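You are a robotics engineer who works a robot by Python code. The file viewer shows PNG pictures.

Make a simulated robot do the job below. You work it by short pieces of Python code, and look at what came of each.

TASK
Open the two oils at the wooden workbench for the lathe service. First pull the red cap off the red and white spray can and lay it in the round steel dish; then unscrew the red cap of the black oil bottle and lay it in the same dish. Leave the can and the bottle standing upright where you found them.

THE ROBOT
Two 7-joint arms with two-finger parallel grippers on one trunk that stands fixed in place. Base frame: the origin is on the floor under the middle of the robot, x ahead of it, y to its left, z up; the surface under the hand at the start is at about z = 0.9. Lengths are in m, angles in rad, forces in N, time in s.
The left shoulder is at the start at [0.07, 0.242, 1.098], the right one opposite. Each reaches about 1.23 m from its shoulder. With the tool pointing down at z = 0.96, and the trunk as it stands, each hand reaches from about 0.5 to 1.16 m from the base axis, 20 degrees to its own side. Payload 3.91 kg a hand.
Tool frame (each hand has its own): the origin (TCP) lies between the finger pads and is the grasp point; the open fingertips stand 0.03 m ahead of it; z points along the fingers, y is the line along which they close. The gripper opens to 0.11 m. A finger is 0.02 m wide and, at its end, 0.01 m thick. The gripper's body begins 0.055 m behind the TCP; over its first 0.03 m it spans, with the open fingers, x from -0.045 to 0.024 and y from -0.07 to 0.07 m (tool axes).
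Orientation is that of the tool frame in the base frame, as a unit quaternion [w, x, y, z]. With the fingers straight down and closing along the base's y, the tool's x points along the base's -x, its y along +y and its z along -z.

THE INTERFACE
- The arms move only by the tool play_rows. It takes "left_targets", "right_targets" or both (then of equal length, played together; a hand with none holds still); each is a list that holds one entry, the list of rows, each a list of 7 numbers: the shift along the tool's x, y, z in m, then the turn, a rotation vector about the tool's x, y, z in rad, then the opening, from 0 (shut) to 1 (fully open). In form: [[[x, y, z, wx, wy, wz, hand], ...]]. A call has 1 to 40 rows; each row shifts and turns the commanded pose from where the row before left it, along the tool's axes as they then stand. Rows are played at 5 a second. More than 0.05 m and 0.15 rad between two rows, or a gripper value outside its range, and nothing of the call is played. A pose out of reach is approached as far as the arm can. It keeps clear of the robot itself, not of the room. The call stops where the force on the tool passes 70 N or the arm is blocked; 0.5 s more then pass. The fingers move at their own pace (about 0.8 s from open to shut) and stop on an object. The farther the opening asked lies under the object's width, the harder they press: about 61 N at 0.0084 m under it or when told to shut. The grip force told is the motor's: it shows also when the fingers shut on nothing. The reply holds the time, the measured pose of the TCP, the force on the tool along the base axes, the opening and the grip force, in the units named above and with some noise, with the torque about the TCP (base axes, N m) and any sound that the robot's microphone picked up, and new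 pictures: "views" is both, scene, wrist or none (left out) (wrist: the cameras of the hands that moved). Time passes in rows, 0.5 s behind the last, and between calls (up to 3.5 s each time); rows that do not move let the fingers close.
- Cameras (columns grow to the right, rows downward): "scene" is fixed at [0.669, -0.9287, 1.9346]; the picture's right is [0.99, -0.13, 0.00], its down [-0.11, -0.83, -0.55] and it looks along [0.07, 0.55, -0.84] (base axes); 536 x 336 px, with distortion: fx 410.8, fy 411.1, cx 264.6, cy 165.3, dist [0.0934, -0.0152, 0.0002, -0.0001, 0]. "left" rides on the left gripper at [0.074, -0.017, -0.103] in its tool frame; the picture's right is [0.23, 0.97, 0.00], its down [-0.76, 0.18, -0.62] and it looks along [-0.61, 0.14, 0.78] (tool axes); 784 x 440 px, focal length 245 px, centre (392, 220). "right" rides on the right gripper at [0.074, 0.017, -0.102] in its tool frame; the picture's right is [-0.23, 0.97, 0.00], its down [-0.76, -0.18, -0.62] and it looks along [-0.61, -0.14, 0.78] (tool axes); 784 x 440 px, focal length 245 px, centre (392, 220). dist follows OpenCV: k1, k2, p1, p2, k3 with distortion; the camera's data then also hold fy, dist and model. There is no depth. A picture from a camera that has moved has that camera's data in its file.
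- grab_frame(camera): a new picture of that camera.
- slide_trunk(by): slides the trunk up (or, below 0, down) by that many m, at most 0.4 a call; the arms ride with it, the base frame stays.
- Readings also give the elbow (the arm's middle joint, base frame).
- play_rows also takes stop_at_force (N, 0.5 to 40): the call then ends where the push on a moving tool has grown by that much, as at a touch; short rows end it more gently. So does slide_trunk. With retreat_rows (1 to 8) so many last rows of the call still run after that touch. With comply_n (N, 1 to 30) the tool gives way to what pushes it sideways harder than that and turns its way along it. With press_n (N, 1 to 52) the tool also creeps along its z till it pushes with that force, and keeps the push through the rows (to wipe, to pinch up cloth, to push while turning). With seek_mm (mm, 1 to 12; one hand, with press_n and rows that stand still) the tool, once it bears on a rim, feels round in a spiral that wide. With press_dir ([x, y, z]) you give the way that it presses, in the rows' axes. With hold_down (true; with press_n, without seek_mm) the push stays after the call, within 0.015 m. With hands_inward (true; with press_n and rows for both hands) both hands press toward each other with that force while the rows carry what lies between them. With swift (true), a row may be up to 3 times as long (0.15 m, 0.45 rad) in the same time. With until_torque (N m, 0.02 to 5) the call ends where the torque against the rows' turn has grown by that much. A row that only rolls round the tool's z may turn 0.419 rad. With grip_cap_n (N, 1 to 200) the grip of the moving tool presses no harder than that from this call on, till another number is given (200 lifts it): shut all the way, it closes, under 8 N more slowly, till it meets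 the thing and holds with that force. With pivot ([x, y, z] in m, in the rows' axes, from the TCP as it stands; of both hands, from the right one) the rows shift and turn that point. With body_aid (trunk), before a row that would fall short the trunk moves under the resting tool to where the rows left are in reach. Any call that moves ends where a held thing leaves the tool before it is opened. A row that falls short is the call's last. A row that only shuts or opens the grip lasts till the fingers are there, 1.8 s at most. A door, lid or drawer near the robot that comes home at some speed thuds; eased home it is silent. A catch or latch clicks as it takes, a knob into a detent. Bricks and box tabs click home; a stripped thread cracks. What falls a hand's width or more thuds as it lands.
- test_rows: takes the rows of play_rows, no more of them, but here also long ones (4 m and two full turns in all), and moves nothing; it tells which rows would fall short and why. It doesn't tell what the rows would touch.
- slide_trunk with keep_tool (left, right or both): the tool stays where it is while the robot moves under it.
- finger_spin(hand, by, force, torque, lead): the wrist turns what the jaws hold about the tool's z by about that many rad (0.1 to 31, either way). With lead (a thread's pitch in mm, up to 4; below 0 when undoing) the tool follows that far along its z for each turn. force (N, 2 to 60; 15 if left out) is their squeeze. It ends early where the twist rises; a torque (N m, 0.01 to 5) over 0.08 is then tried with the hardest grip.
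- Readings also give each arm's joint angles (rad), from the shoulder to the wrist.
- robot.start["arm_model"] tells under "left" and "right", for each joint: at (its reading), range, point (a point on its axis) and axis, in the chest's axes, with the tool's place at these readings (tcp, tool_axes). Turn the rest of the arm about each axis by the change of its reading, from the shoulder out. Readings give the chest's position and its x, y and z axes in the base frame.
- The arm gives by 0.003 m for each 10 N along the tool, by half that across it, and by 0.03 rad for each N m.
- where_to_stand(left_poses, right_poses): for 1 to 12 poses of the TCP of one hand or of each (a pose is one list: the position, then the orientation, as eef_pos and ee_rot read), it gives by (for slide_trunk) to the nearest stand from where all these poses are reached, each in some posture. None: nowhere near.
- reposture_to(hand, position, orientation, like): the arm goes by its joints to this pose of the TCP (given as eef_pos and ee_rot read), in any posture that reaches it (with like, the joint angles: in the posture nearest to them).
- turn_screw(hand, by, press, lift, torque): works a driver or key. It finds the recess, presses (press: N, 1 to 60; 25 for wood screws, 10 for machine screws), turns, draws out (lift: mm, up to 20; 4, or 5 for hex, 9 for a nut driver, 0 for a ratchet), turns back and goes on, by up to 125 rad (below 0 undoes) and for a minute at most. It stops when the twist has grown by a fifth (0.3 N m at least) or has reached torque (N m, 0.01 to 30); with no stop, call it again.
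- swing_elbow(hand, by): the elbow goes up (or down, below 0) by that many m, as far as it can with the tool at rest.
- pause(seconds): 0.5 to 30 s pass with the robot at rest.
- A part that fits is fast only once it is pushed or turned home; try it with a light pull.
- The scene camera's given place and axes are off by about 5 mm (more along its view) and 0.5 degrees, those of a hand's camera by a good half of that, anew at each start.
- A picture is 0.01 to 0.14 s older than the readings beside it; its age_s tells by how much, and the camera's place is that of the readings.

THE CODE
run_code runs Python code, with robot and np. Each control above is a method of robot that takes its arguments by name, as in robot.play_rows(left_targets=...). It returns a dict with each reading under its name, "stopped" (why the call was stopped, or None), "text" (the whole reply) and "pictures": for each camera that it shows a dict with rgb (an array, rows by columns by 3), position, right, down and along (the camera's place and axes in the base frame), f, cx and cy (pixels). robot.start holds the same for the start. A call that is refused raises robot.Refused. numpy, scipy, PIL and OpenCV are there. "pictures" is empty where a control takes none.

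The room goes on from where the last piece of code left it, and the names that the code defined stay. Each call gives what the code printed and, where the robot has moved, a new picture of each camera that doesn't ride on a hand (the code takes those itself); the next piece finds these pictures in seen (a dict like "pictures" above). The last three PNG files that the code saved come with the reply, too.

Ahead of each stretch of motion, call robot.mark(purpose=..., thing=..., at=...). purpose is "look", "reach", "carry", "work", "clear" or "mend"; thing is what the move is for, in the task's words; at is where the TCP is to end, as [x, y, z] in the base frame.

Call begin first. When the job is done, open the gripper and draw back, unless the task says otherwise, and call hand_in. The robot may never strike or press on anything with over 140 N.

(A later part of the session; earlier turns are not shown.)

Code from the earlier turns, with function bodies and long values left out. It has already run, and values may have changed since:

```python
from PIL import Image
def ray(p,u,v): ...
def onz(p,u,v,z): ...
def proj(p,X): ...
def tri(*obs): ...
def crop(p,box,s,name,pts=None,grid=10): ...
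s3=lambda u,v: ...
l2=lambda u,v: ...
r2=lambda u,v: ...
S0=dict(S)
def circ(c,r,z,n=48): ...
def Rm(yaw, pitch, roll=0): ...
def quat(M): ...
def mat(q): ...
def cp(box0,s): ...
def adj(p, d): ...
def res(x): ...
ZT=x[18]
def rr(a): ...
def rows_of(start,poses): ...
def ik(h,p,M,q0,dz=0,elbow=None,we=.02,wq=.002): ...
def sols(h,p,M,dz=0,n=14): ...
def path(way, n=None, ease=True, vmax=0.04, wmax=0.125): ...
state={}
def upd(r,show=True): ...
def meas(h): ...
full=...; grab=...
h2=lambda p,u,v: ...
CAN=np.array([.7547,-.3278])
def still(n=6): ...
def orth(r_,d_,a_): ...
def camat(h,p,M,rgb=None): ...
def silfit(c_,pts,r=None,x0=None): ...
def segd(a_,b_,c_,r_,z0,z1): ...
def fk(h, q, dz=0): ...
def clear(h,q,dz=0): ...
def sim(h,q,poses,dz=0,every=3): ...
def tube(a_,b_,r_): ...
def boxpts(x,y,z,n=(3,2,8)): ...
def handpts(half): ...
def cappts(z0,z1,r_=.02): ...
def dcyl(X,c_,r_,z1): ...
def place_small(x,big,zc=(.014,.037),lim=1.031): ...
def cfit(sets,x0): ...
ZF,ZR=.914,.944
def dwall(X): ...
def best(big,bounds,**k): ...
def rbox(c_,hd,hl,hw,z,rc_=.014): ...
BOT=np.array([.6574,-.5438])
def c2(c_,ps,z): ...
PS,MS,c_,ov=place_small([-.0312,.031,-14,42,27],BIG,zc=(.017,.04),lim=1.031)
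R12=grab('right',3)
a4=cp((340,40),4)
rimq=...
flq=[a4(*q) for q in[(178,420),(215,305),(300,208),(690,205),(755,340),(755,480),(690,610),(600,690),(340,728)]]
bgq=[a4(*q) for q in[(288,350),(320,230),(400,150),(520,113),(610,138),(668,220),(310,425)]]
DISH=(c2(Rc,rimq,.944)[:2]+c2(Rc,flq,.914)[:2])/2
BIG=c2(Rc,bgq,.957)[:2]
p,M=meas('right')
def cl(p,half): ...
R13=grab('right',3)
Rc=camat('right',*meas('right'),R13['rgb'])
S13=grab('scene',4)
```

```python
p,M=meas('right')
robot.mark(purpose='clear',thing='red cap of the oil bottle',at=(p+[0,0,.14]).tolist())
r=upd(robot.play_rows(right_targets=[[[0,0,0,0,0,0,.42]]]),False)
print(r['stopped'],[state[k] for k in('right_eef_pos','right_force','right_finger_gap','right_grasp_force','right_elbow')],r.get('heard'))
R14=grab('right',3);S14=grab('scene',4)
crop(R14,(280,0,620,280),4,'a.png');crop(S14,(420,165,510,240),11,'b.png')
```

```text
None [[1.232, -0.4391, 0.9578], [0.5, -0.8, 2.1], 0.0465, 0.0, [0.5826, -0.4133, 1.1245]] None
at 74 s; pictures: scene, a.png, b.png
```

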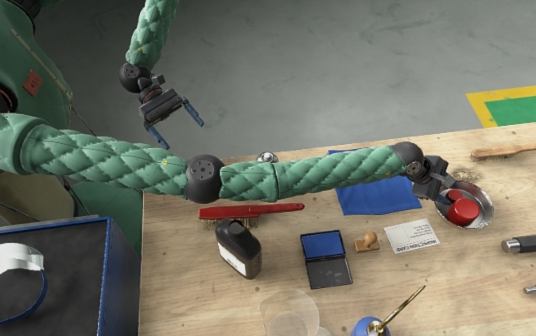

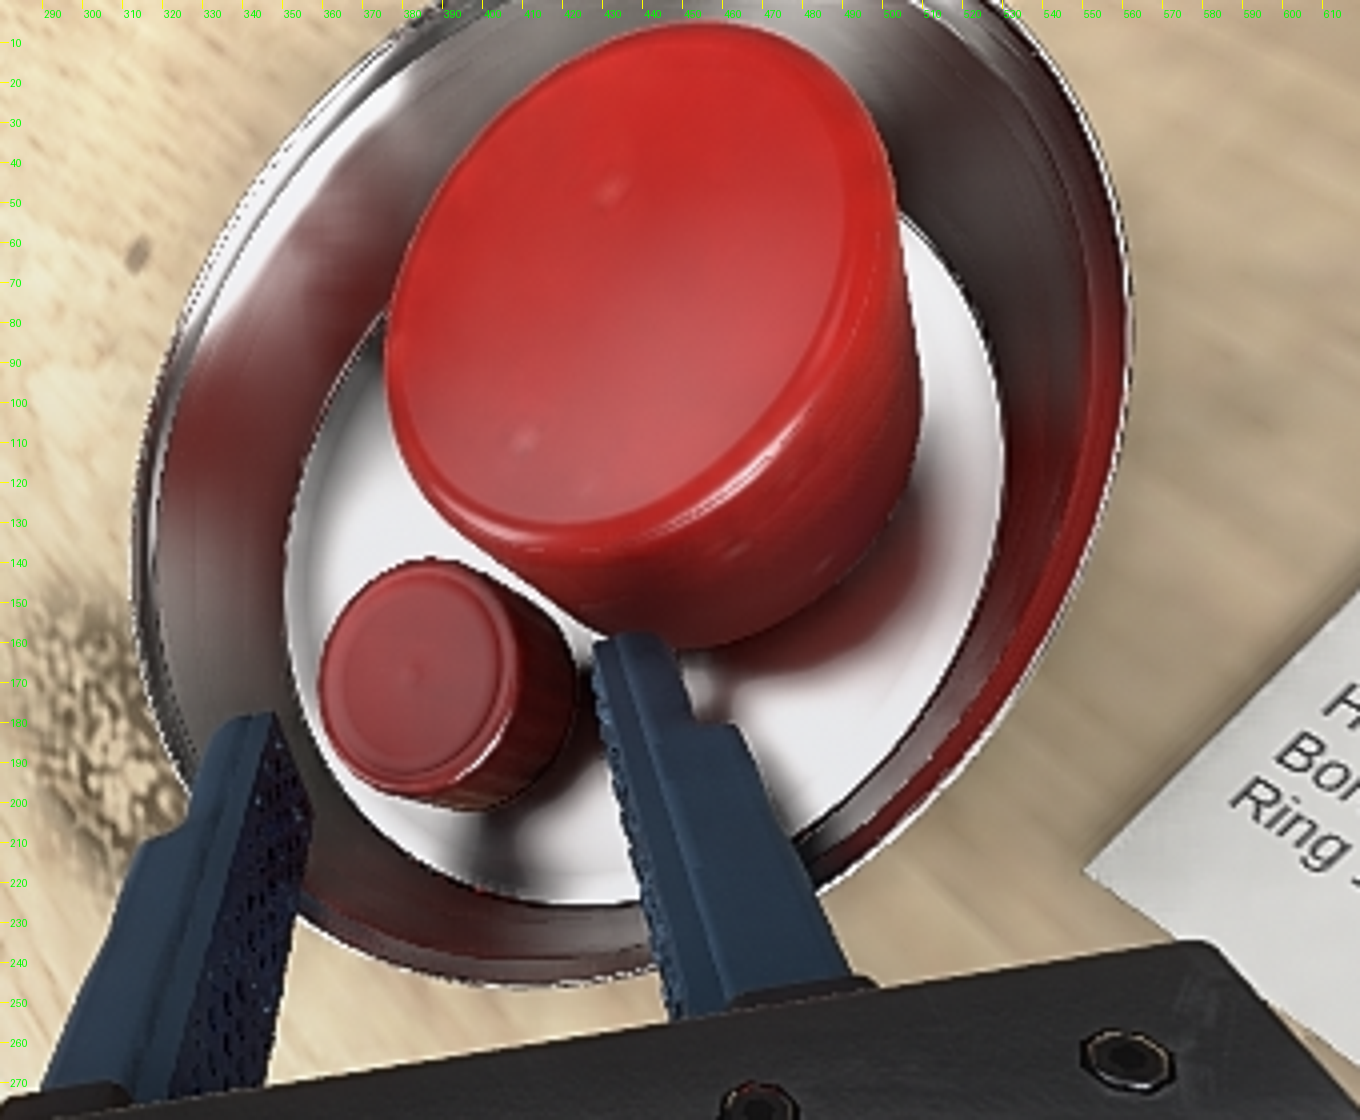

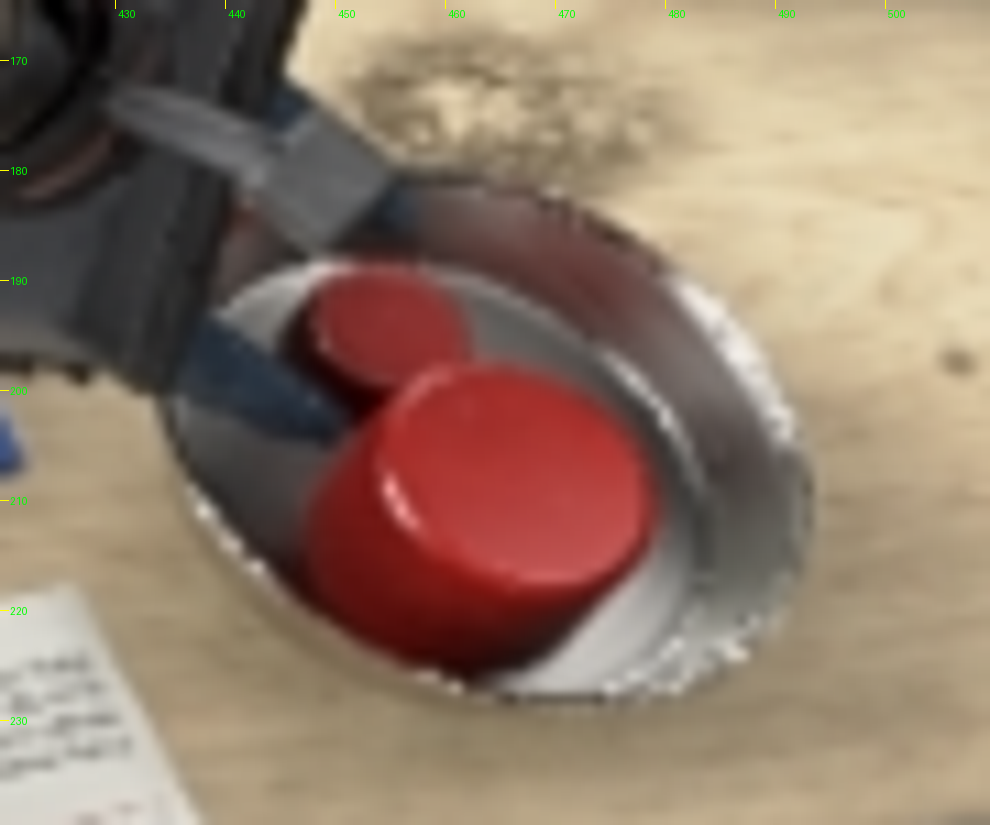

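```python
END=np.array([1.05,-.42,1.23])
robot.mark(purpose='clear',thing='red cap of the oil bottle',at=END.tolist())
r=upd(robot.slide_trunk(by=.14),False);print(r['stopped'],state['right_eef_pos'],state['right_elbow'])
p,M=meas('right')
pr=path([(p,M,.42),(END,M,1)],n=8)
sim('right',state['right_joint angles'],pr,0,2)
tt=robot.test_rows(right_targets=[rows_of((p,M),pr)])['text'];print(tt)
if r['stopped'] is None and state['right_elbow'][2]>1.24 and tt.startswith('every'):
    upd(robot.play_rows(right_targets=[rows_of((p,M),pr)]))
SE=grab('scene',8);full(SE,'a.png');full(grab('right'),'b.png')
d=np.abs(SE['rgb'].astype(float)-S0['rgb']).clip(0,85)*3
Image.fromarray(d.astype(np.uint8)).resize((1608,1008),Image.BICUBIC).save('c.png')
```

```text
None [1.2319, -0.4389, 1.0959] [0.5809, -0.4149, 1.2631]
0 [ 1.222 -0.438  1.103] [ 1.45  0.45 -1.42  0.61  1.01 -0.78 -2.09] [ 0.586 -0.445  1.256] 0.0 [0.15  0.199 0.223]
2 [ 1.17  -0.432  1.141] [ 1.48  0.61 -1.44  0.94  0.92 -0.9  -1.91] [ 0.549 -0.524  1.27 ] 0.0 [0.144 0.236 0.257]
4 [ 1.112 -0.426  1.185] [ 1.51  0.73 -1.44  1.2   0.89 -1.01 -1.81] [ 0.511 -0.58   1.287] 0.0 [0.166 0.267 0.289]
6 [ 1.06  -0.421  1.222] [ 1.54  0.82 -1.43  1.38  0.88 -1.1  -1.75] [ 0.481 -0.616  1.302] 0.0 [0.189 0.292 0.316]
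7 [ 1.05 -0.42  1.23] [ 1.54  0.84 -1.43  1.41  0.88 -1.12 -1.74] [ 0.475 -0.622  1.305] 0.0 [0.195 0.297 0.322]
every row is in reach
time_s: 77.7
left_eef_pos: [0.5292, -0.1904, 1.1807]
left_ee_rot: [0.263, 0.728, -0.376, 0.51]
left_force: [-0.3, 0.4, -0.1]
left_wrist_torque: [-0.02, 0.03, 0.04]
left_finger_gap: 0.1074
left_grasp_force: 0.0
left_joint angles: [1.836, 0.34, -1.965, 2.393, 0.115, -0.986, -1.33]
left_elbow: [0.5774, 0.3899, 1.4417]
right_eef_pos: [1.0474, -0.4189, 1.2316]
right_ee_rot: [-0.043, 0.856, -0.319, 0.405]
right_force: [-0.4, 0.1, -1.0]
right_wrist_torque: [0.01, -0.02, -0.03]
right_finger_gap: 0.1097
right_grasp_force: 0.0
right_joint angles: [1.543, 0.834, -1.429, 1.41, 0.878, -1.127, -1.74]
right_elbow: [0.459, -0.6169, 1.3127]
right joints allow a turn about the tool's z of: [5.76, -1.396]
trunk travel left (down, up): [-0.762, 0.178]
chest position: [0.0142, -0.0039, 1.3164]
chest axes: [[0.9999, 0.0001, -0.0102], [0.0, 1.0, 0.0026], [0.0102, -0.0026, 0.9999]]
at 78 s; pictures: scene, a.png, b.png, c.png
```

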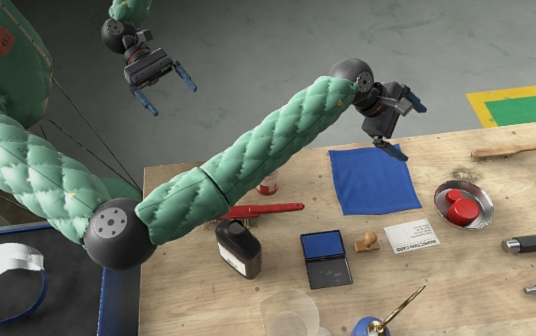

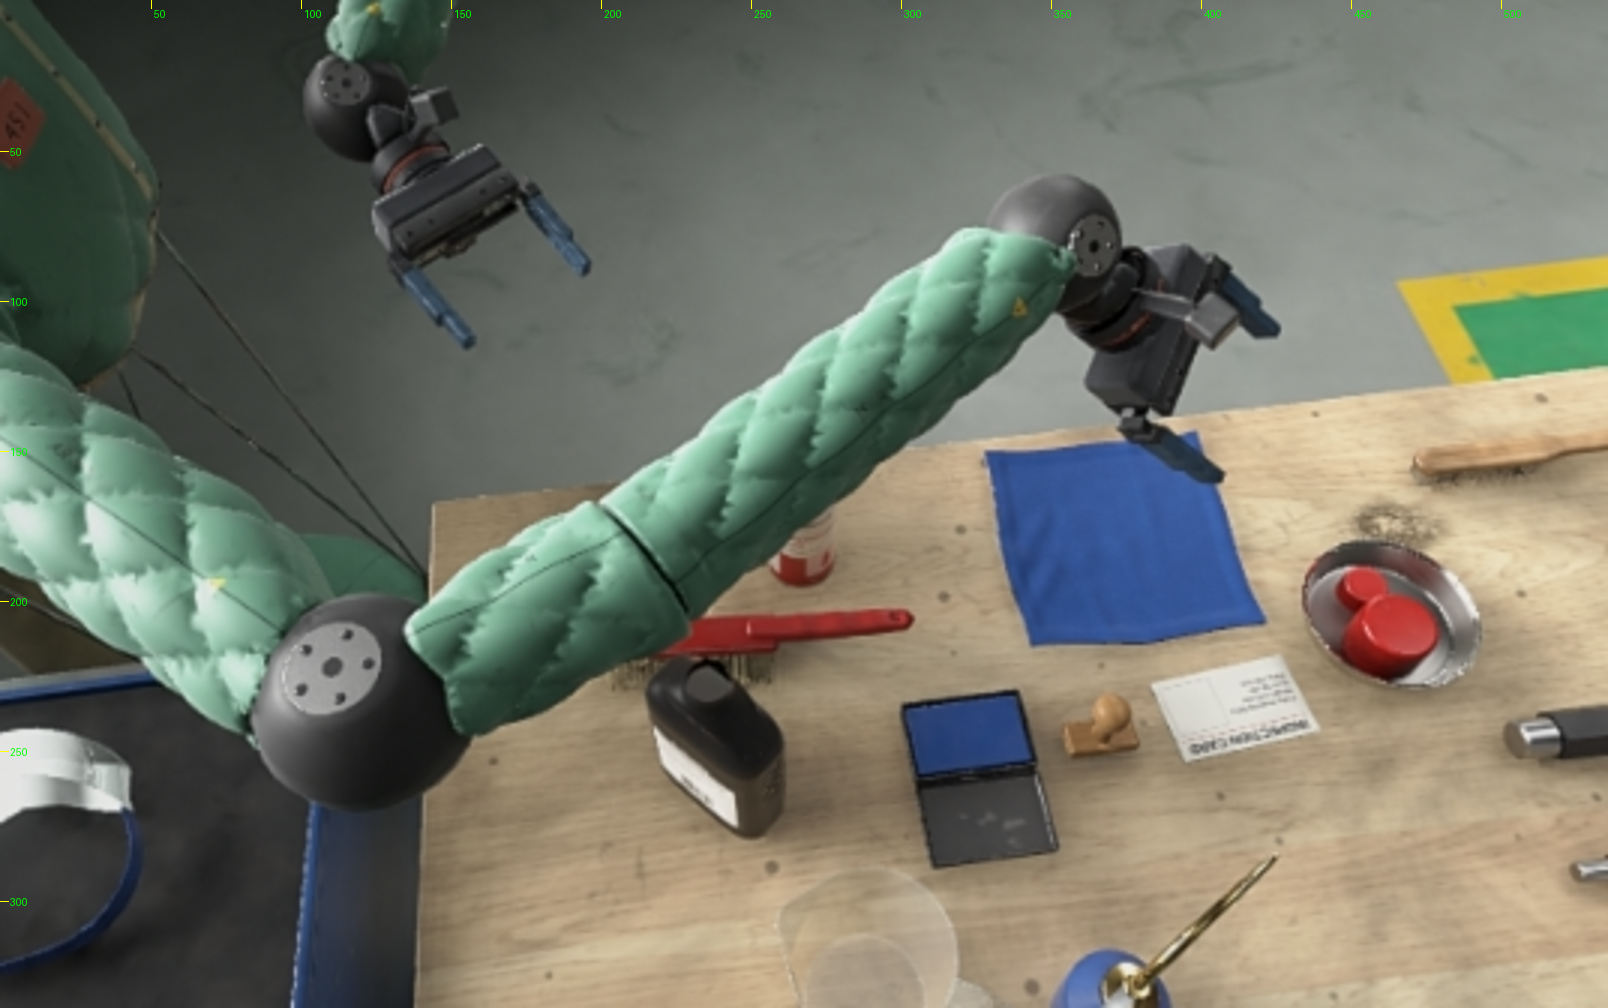

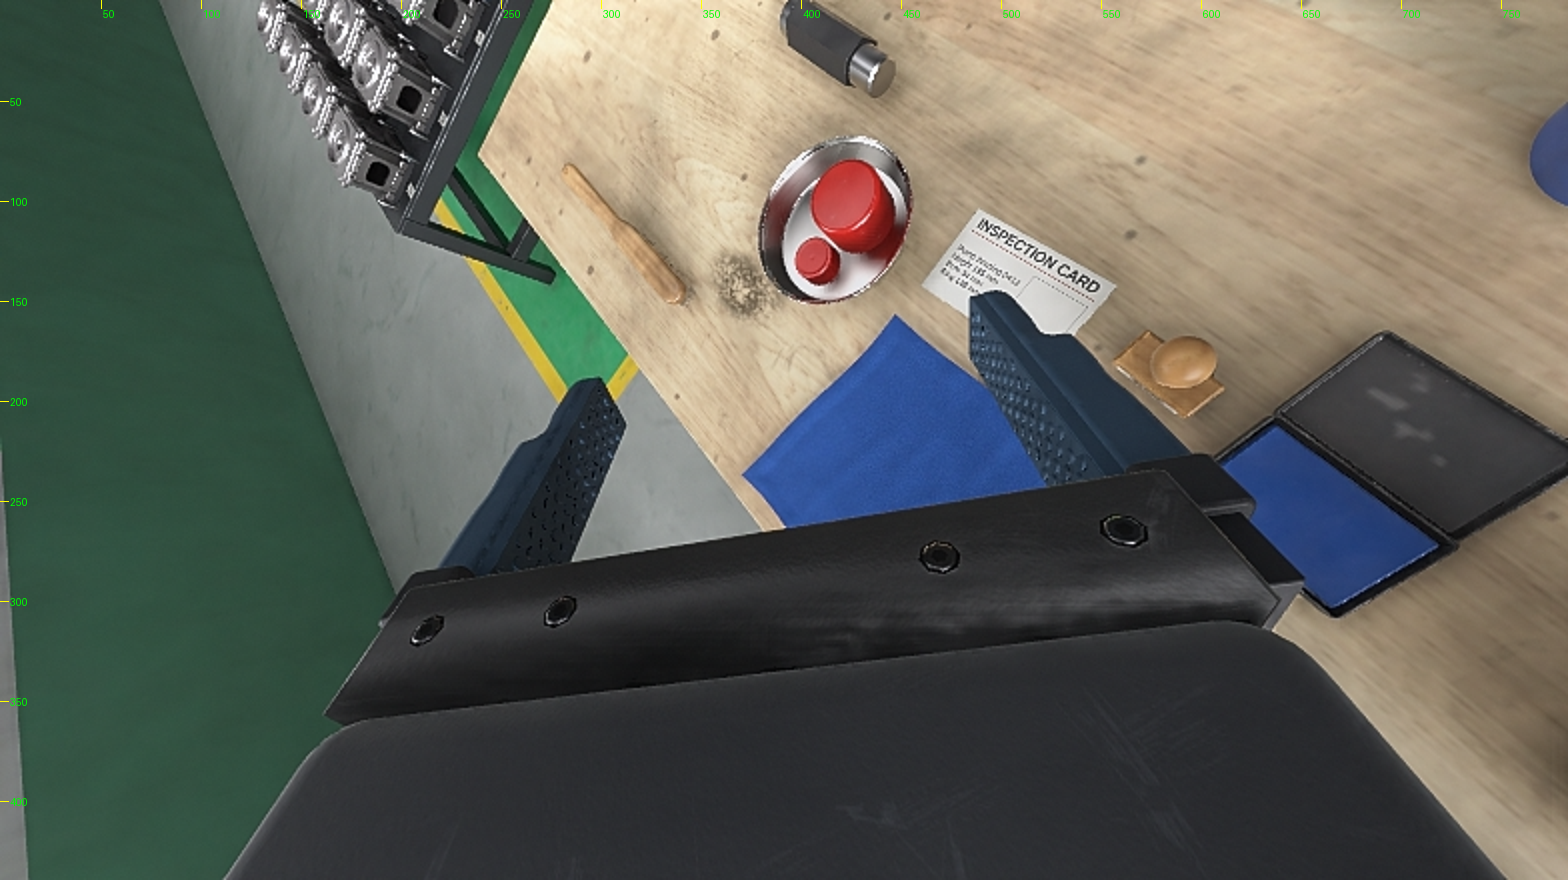

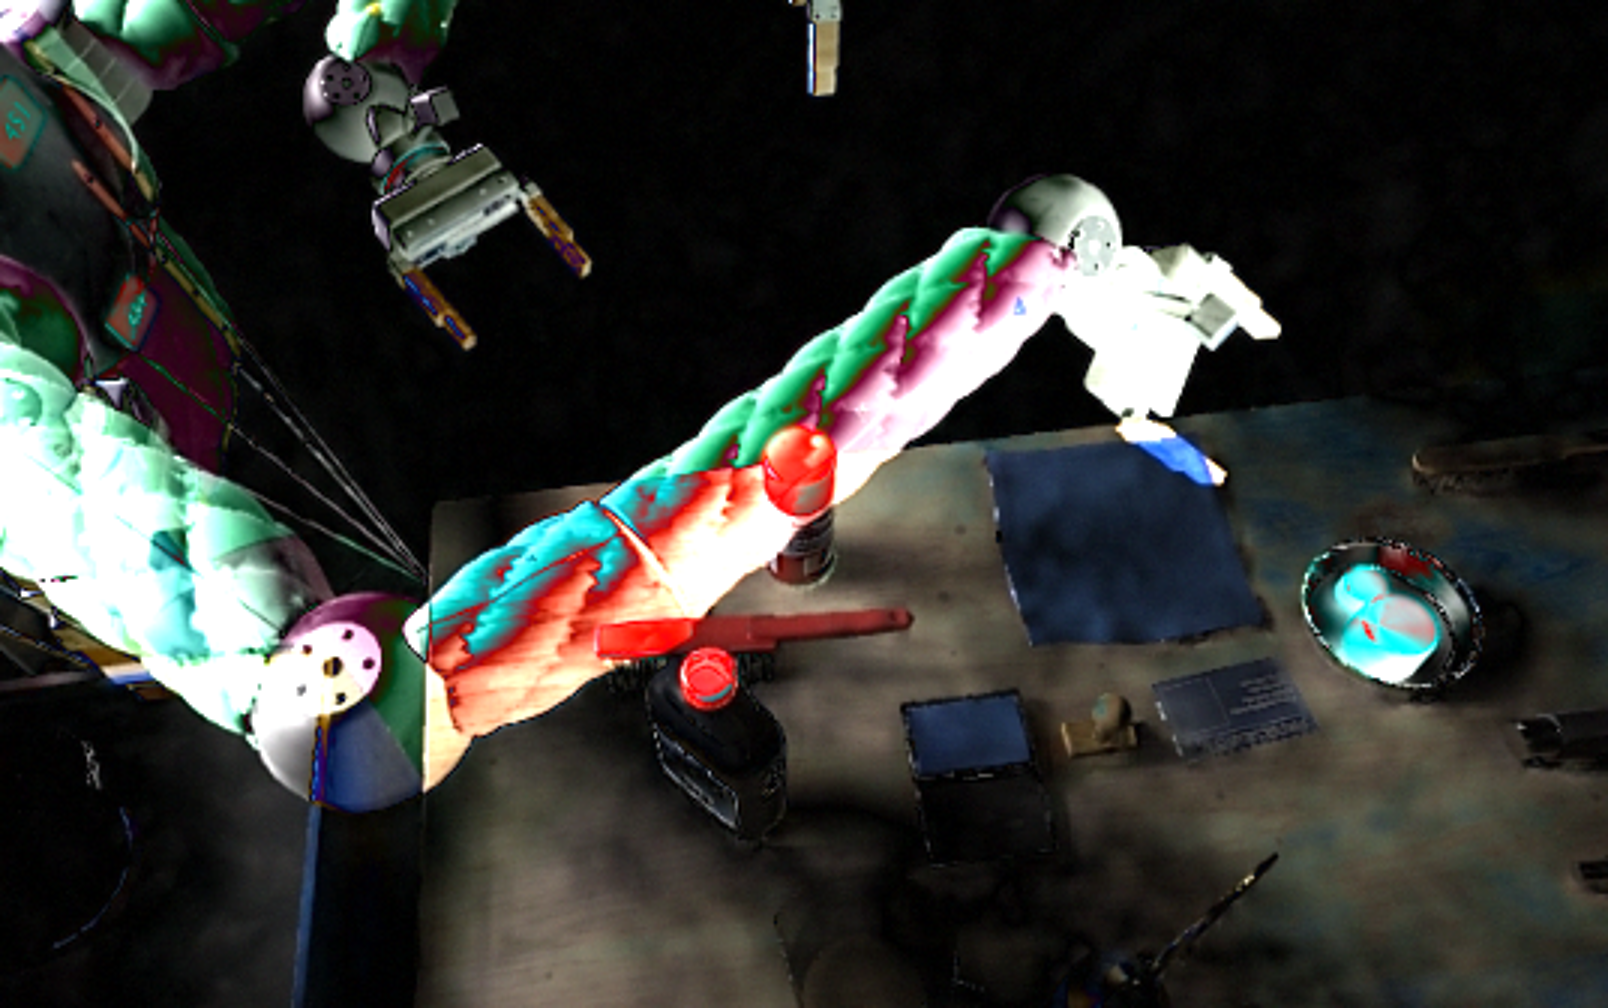

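```python
full(grab('left',3),'a.png',np.vstack([circ(CAN,.032,ZT),circ(BOT,.016,1.122)]))
```

```text
at 78 s; pictures: a.png
```

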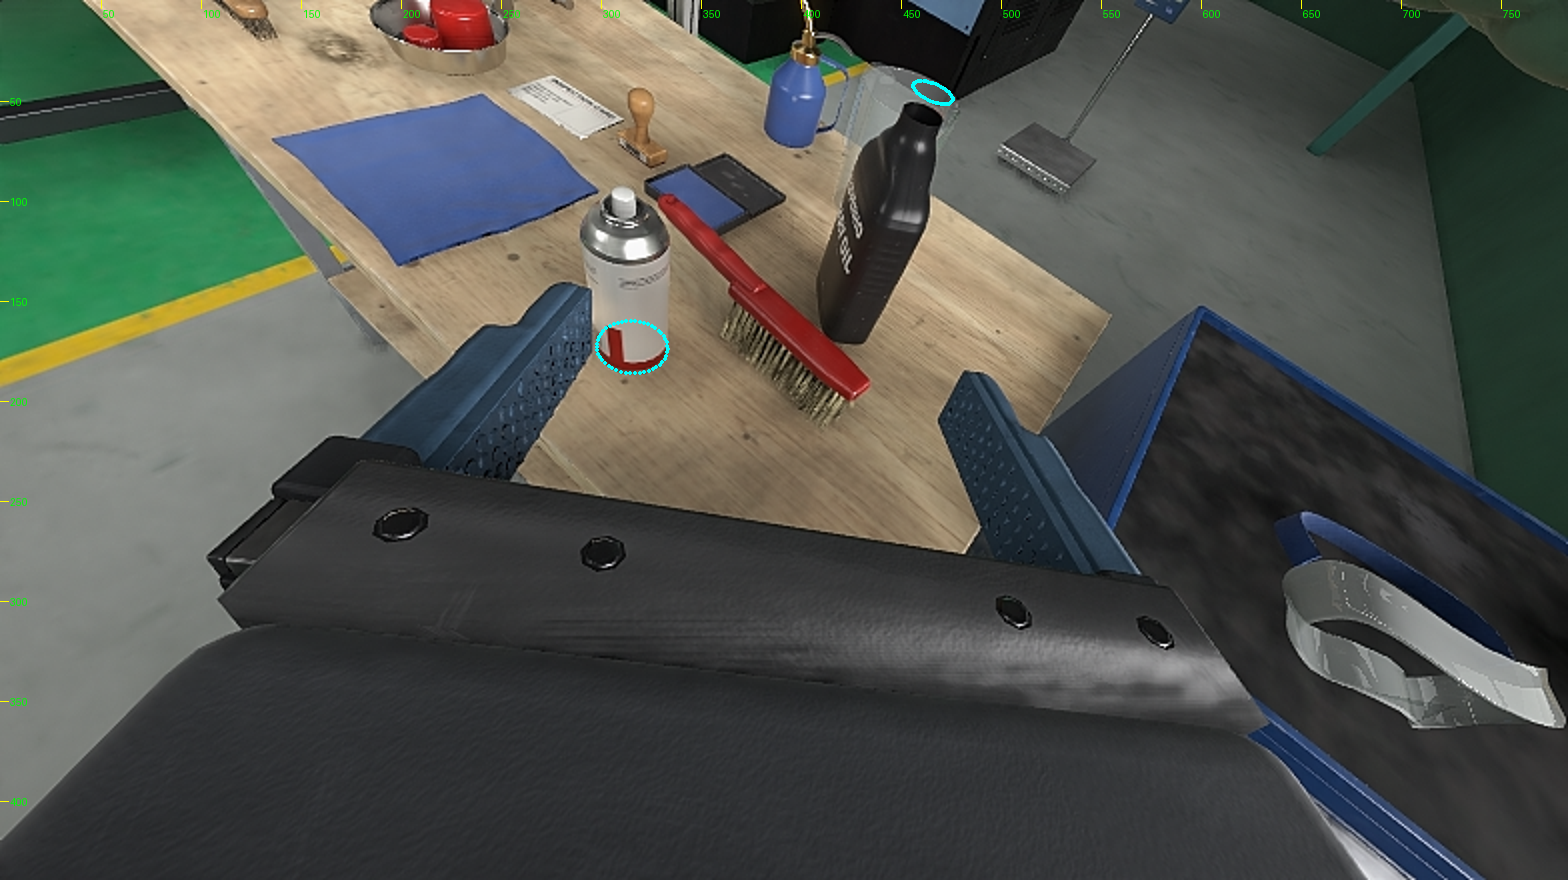

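Request:
hand_in()

```text
Handed in.
```

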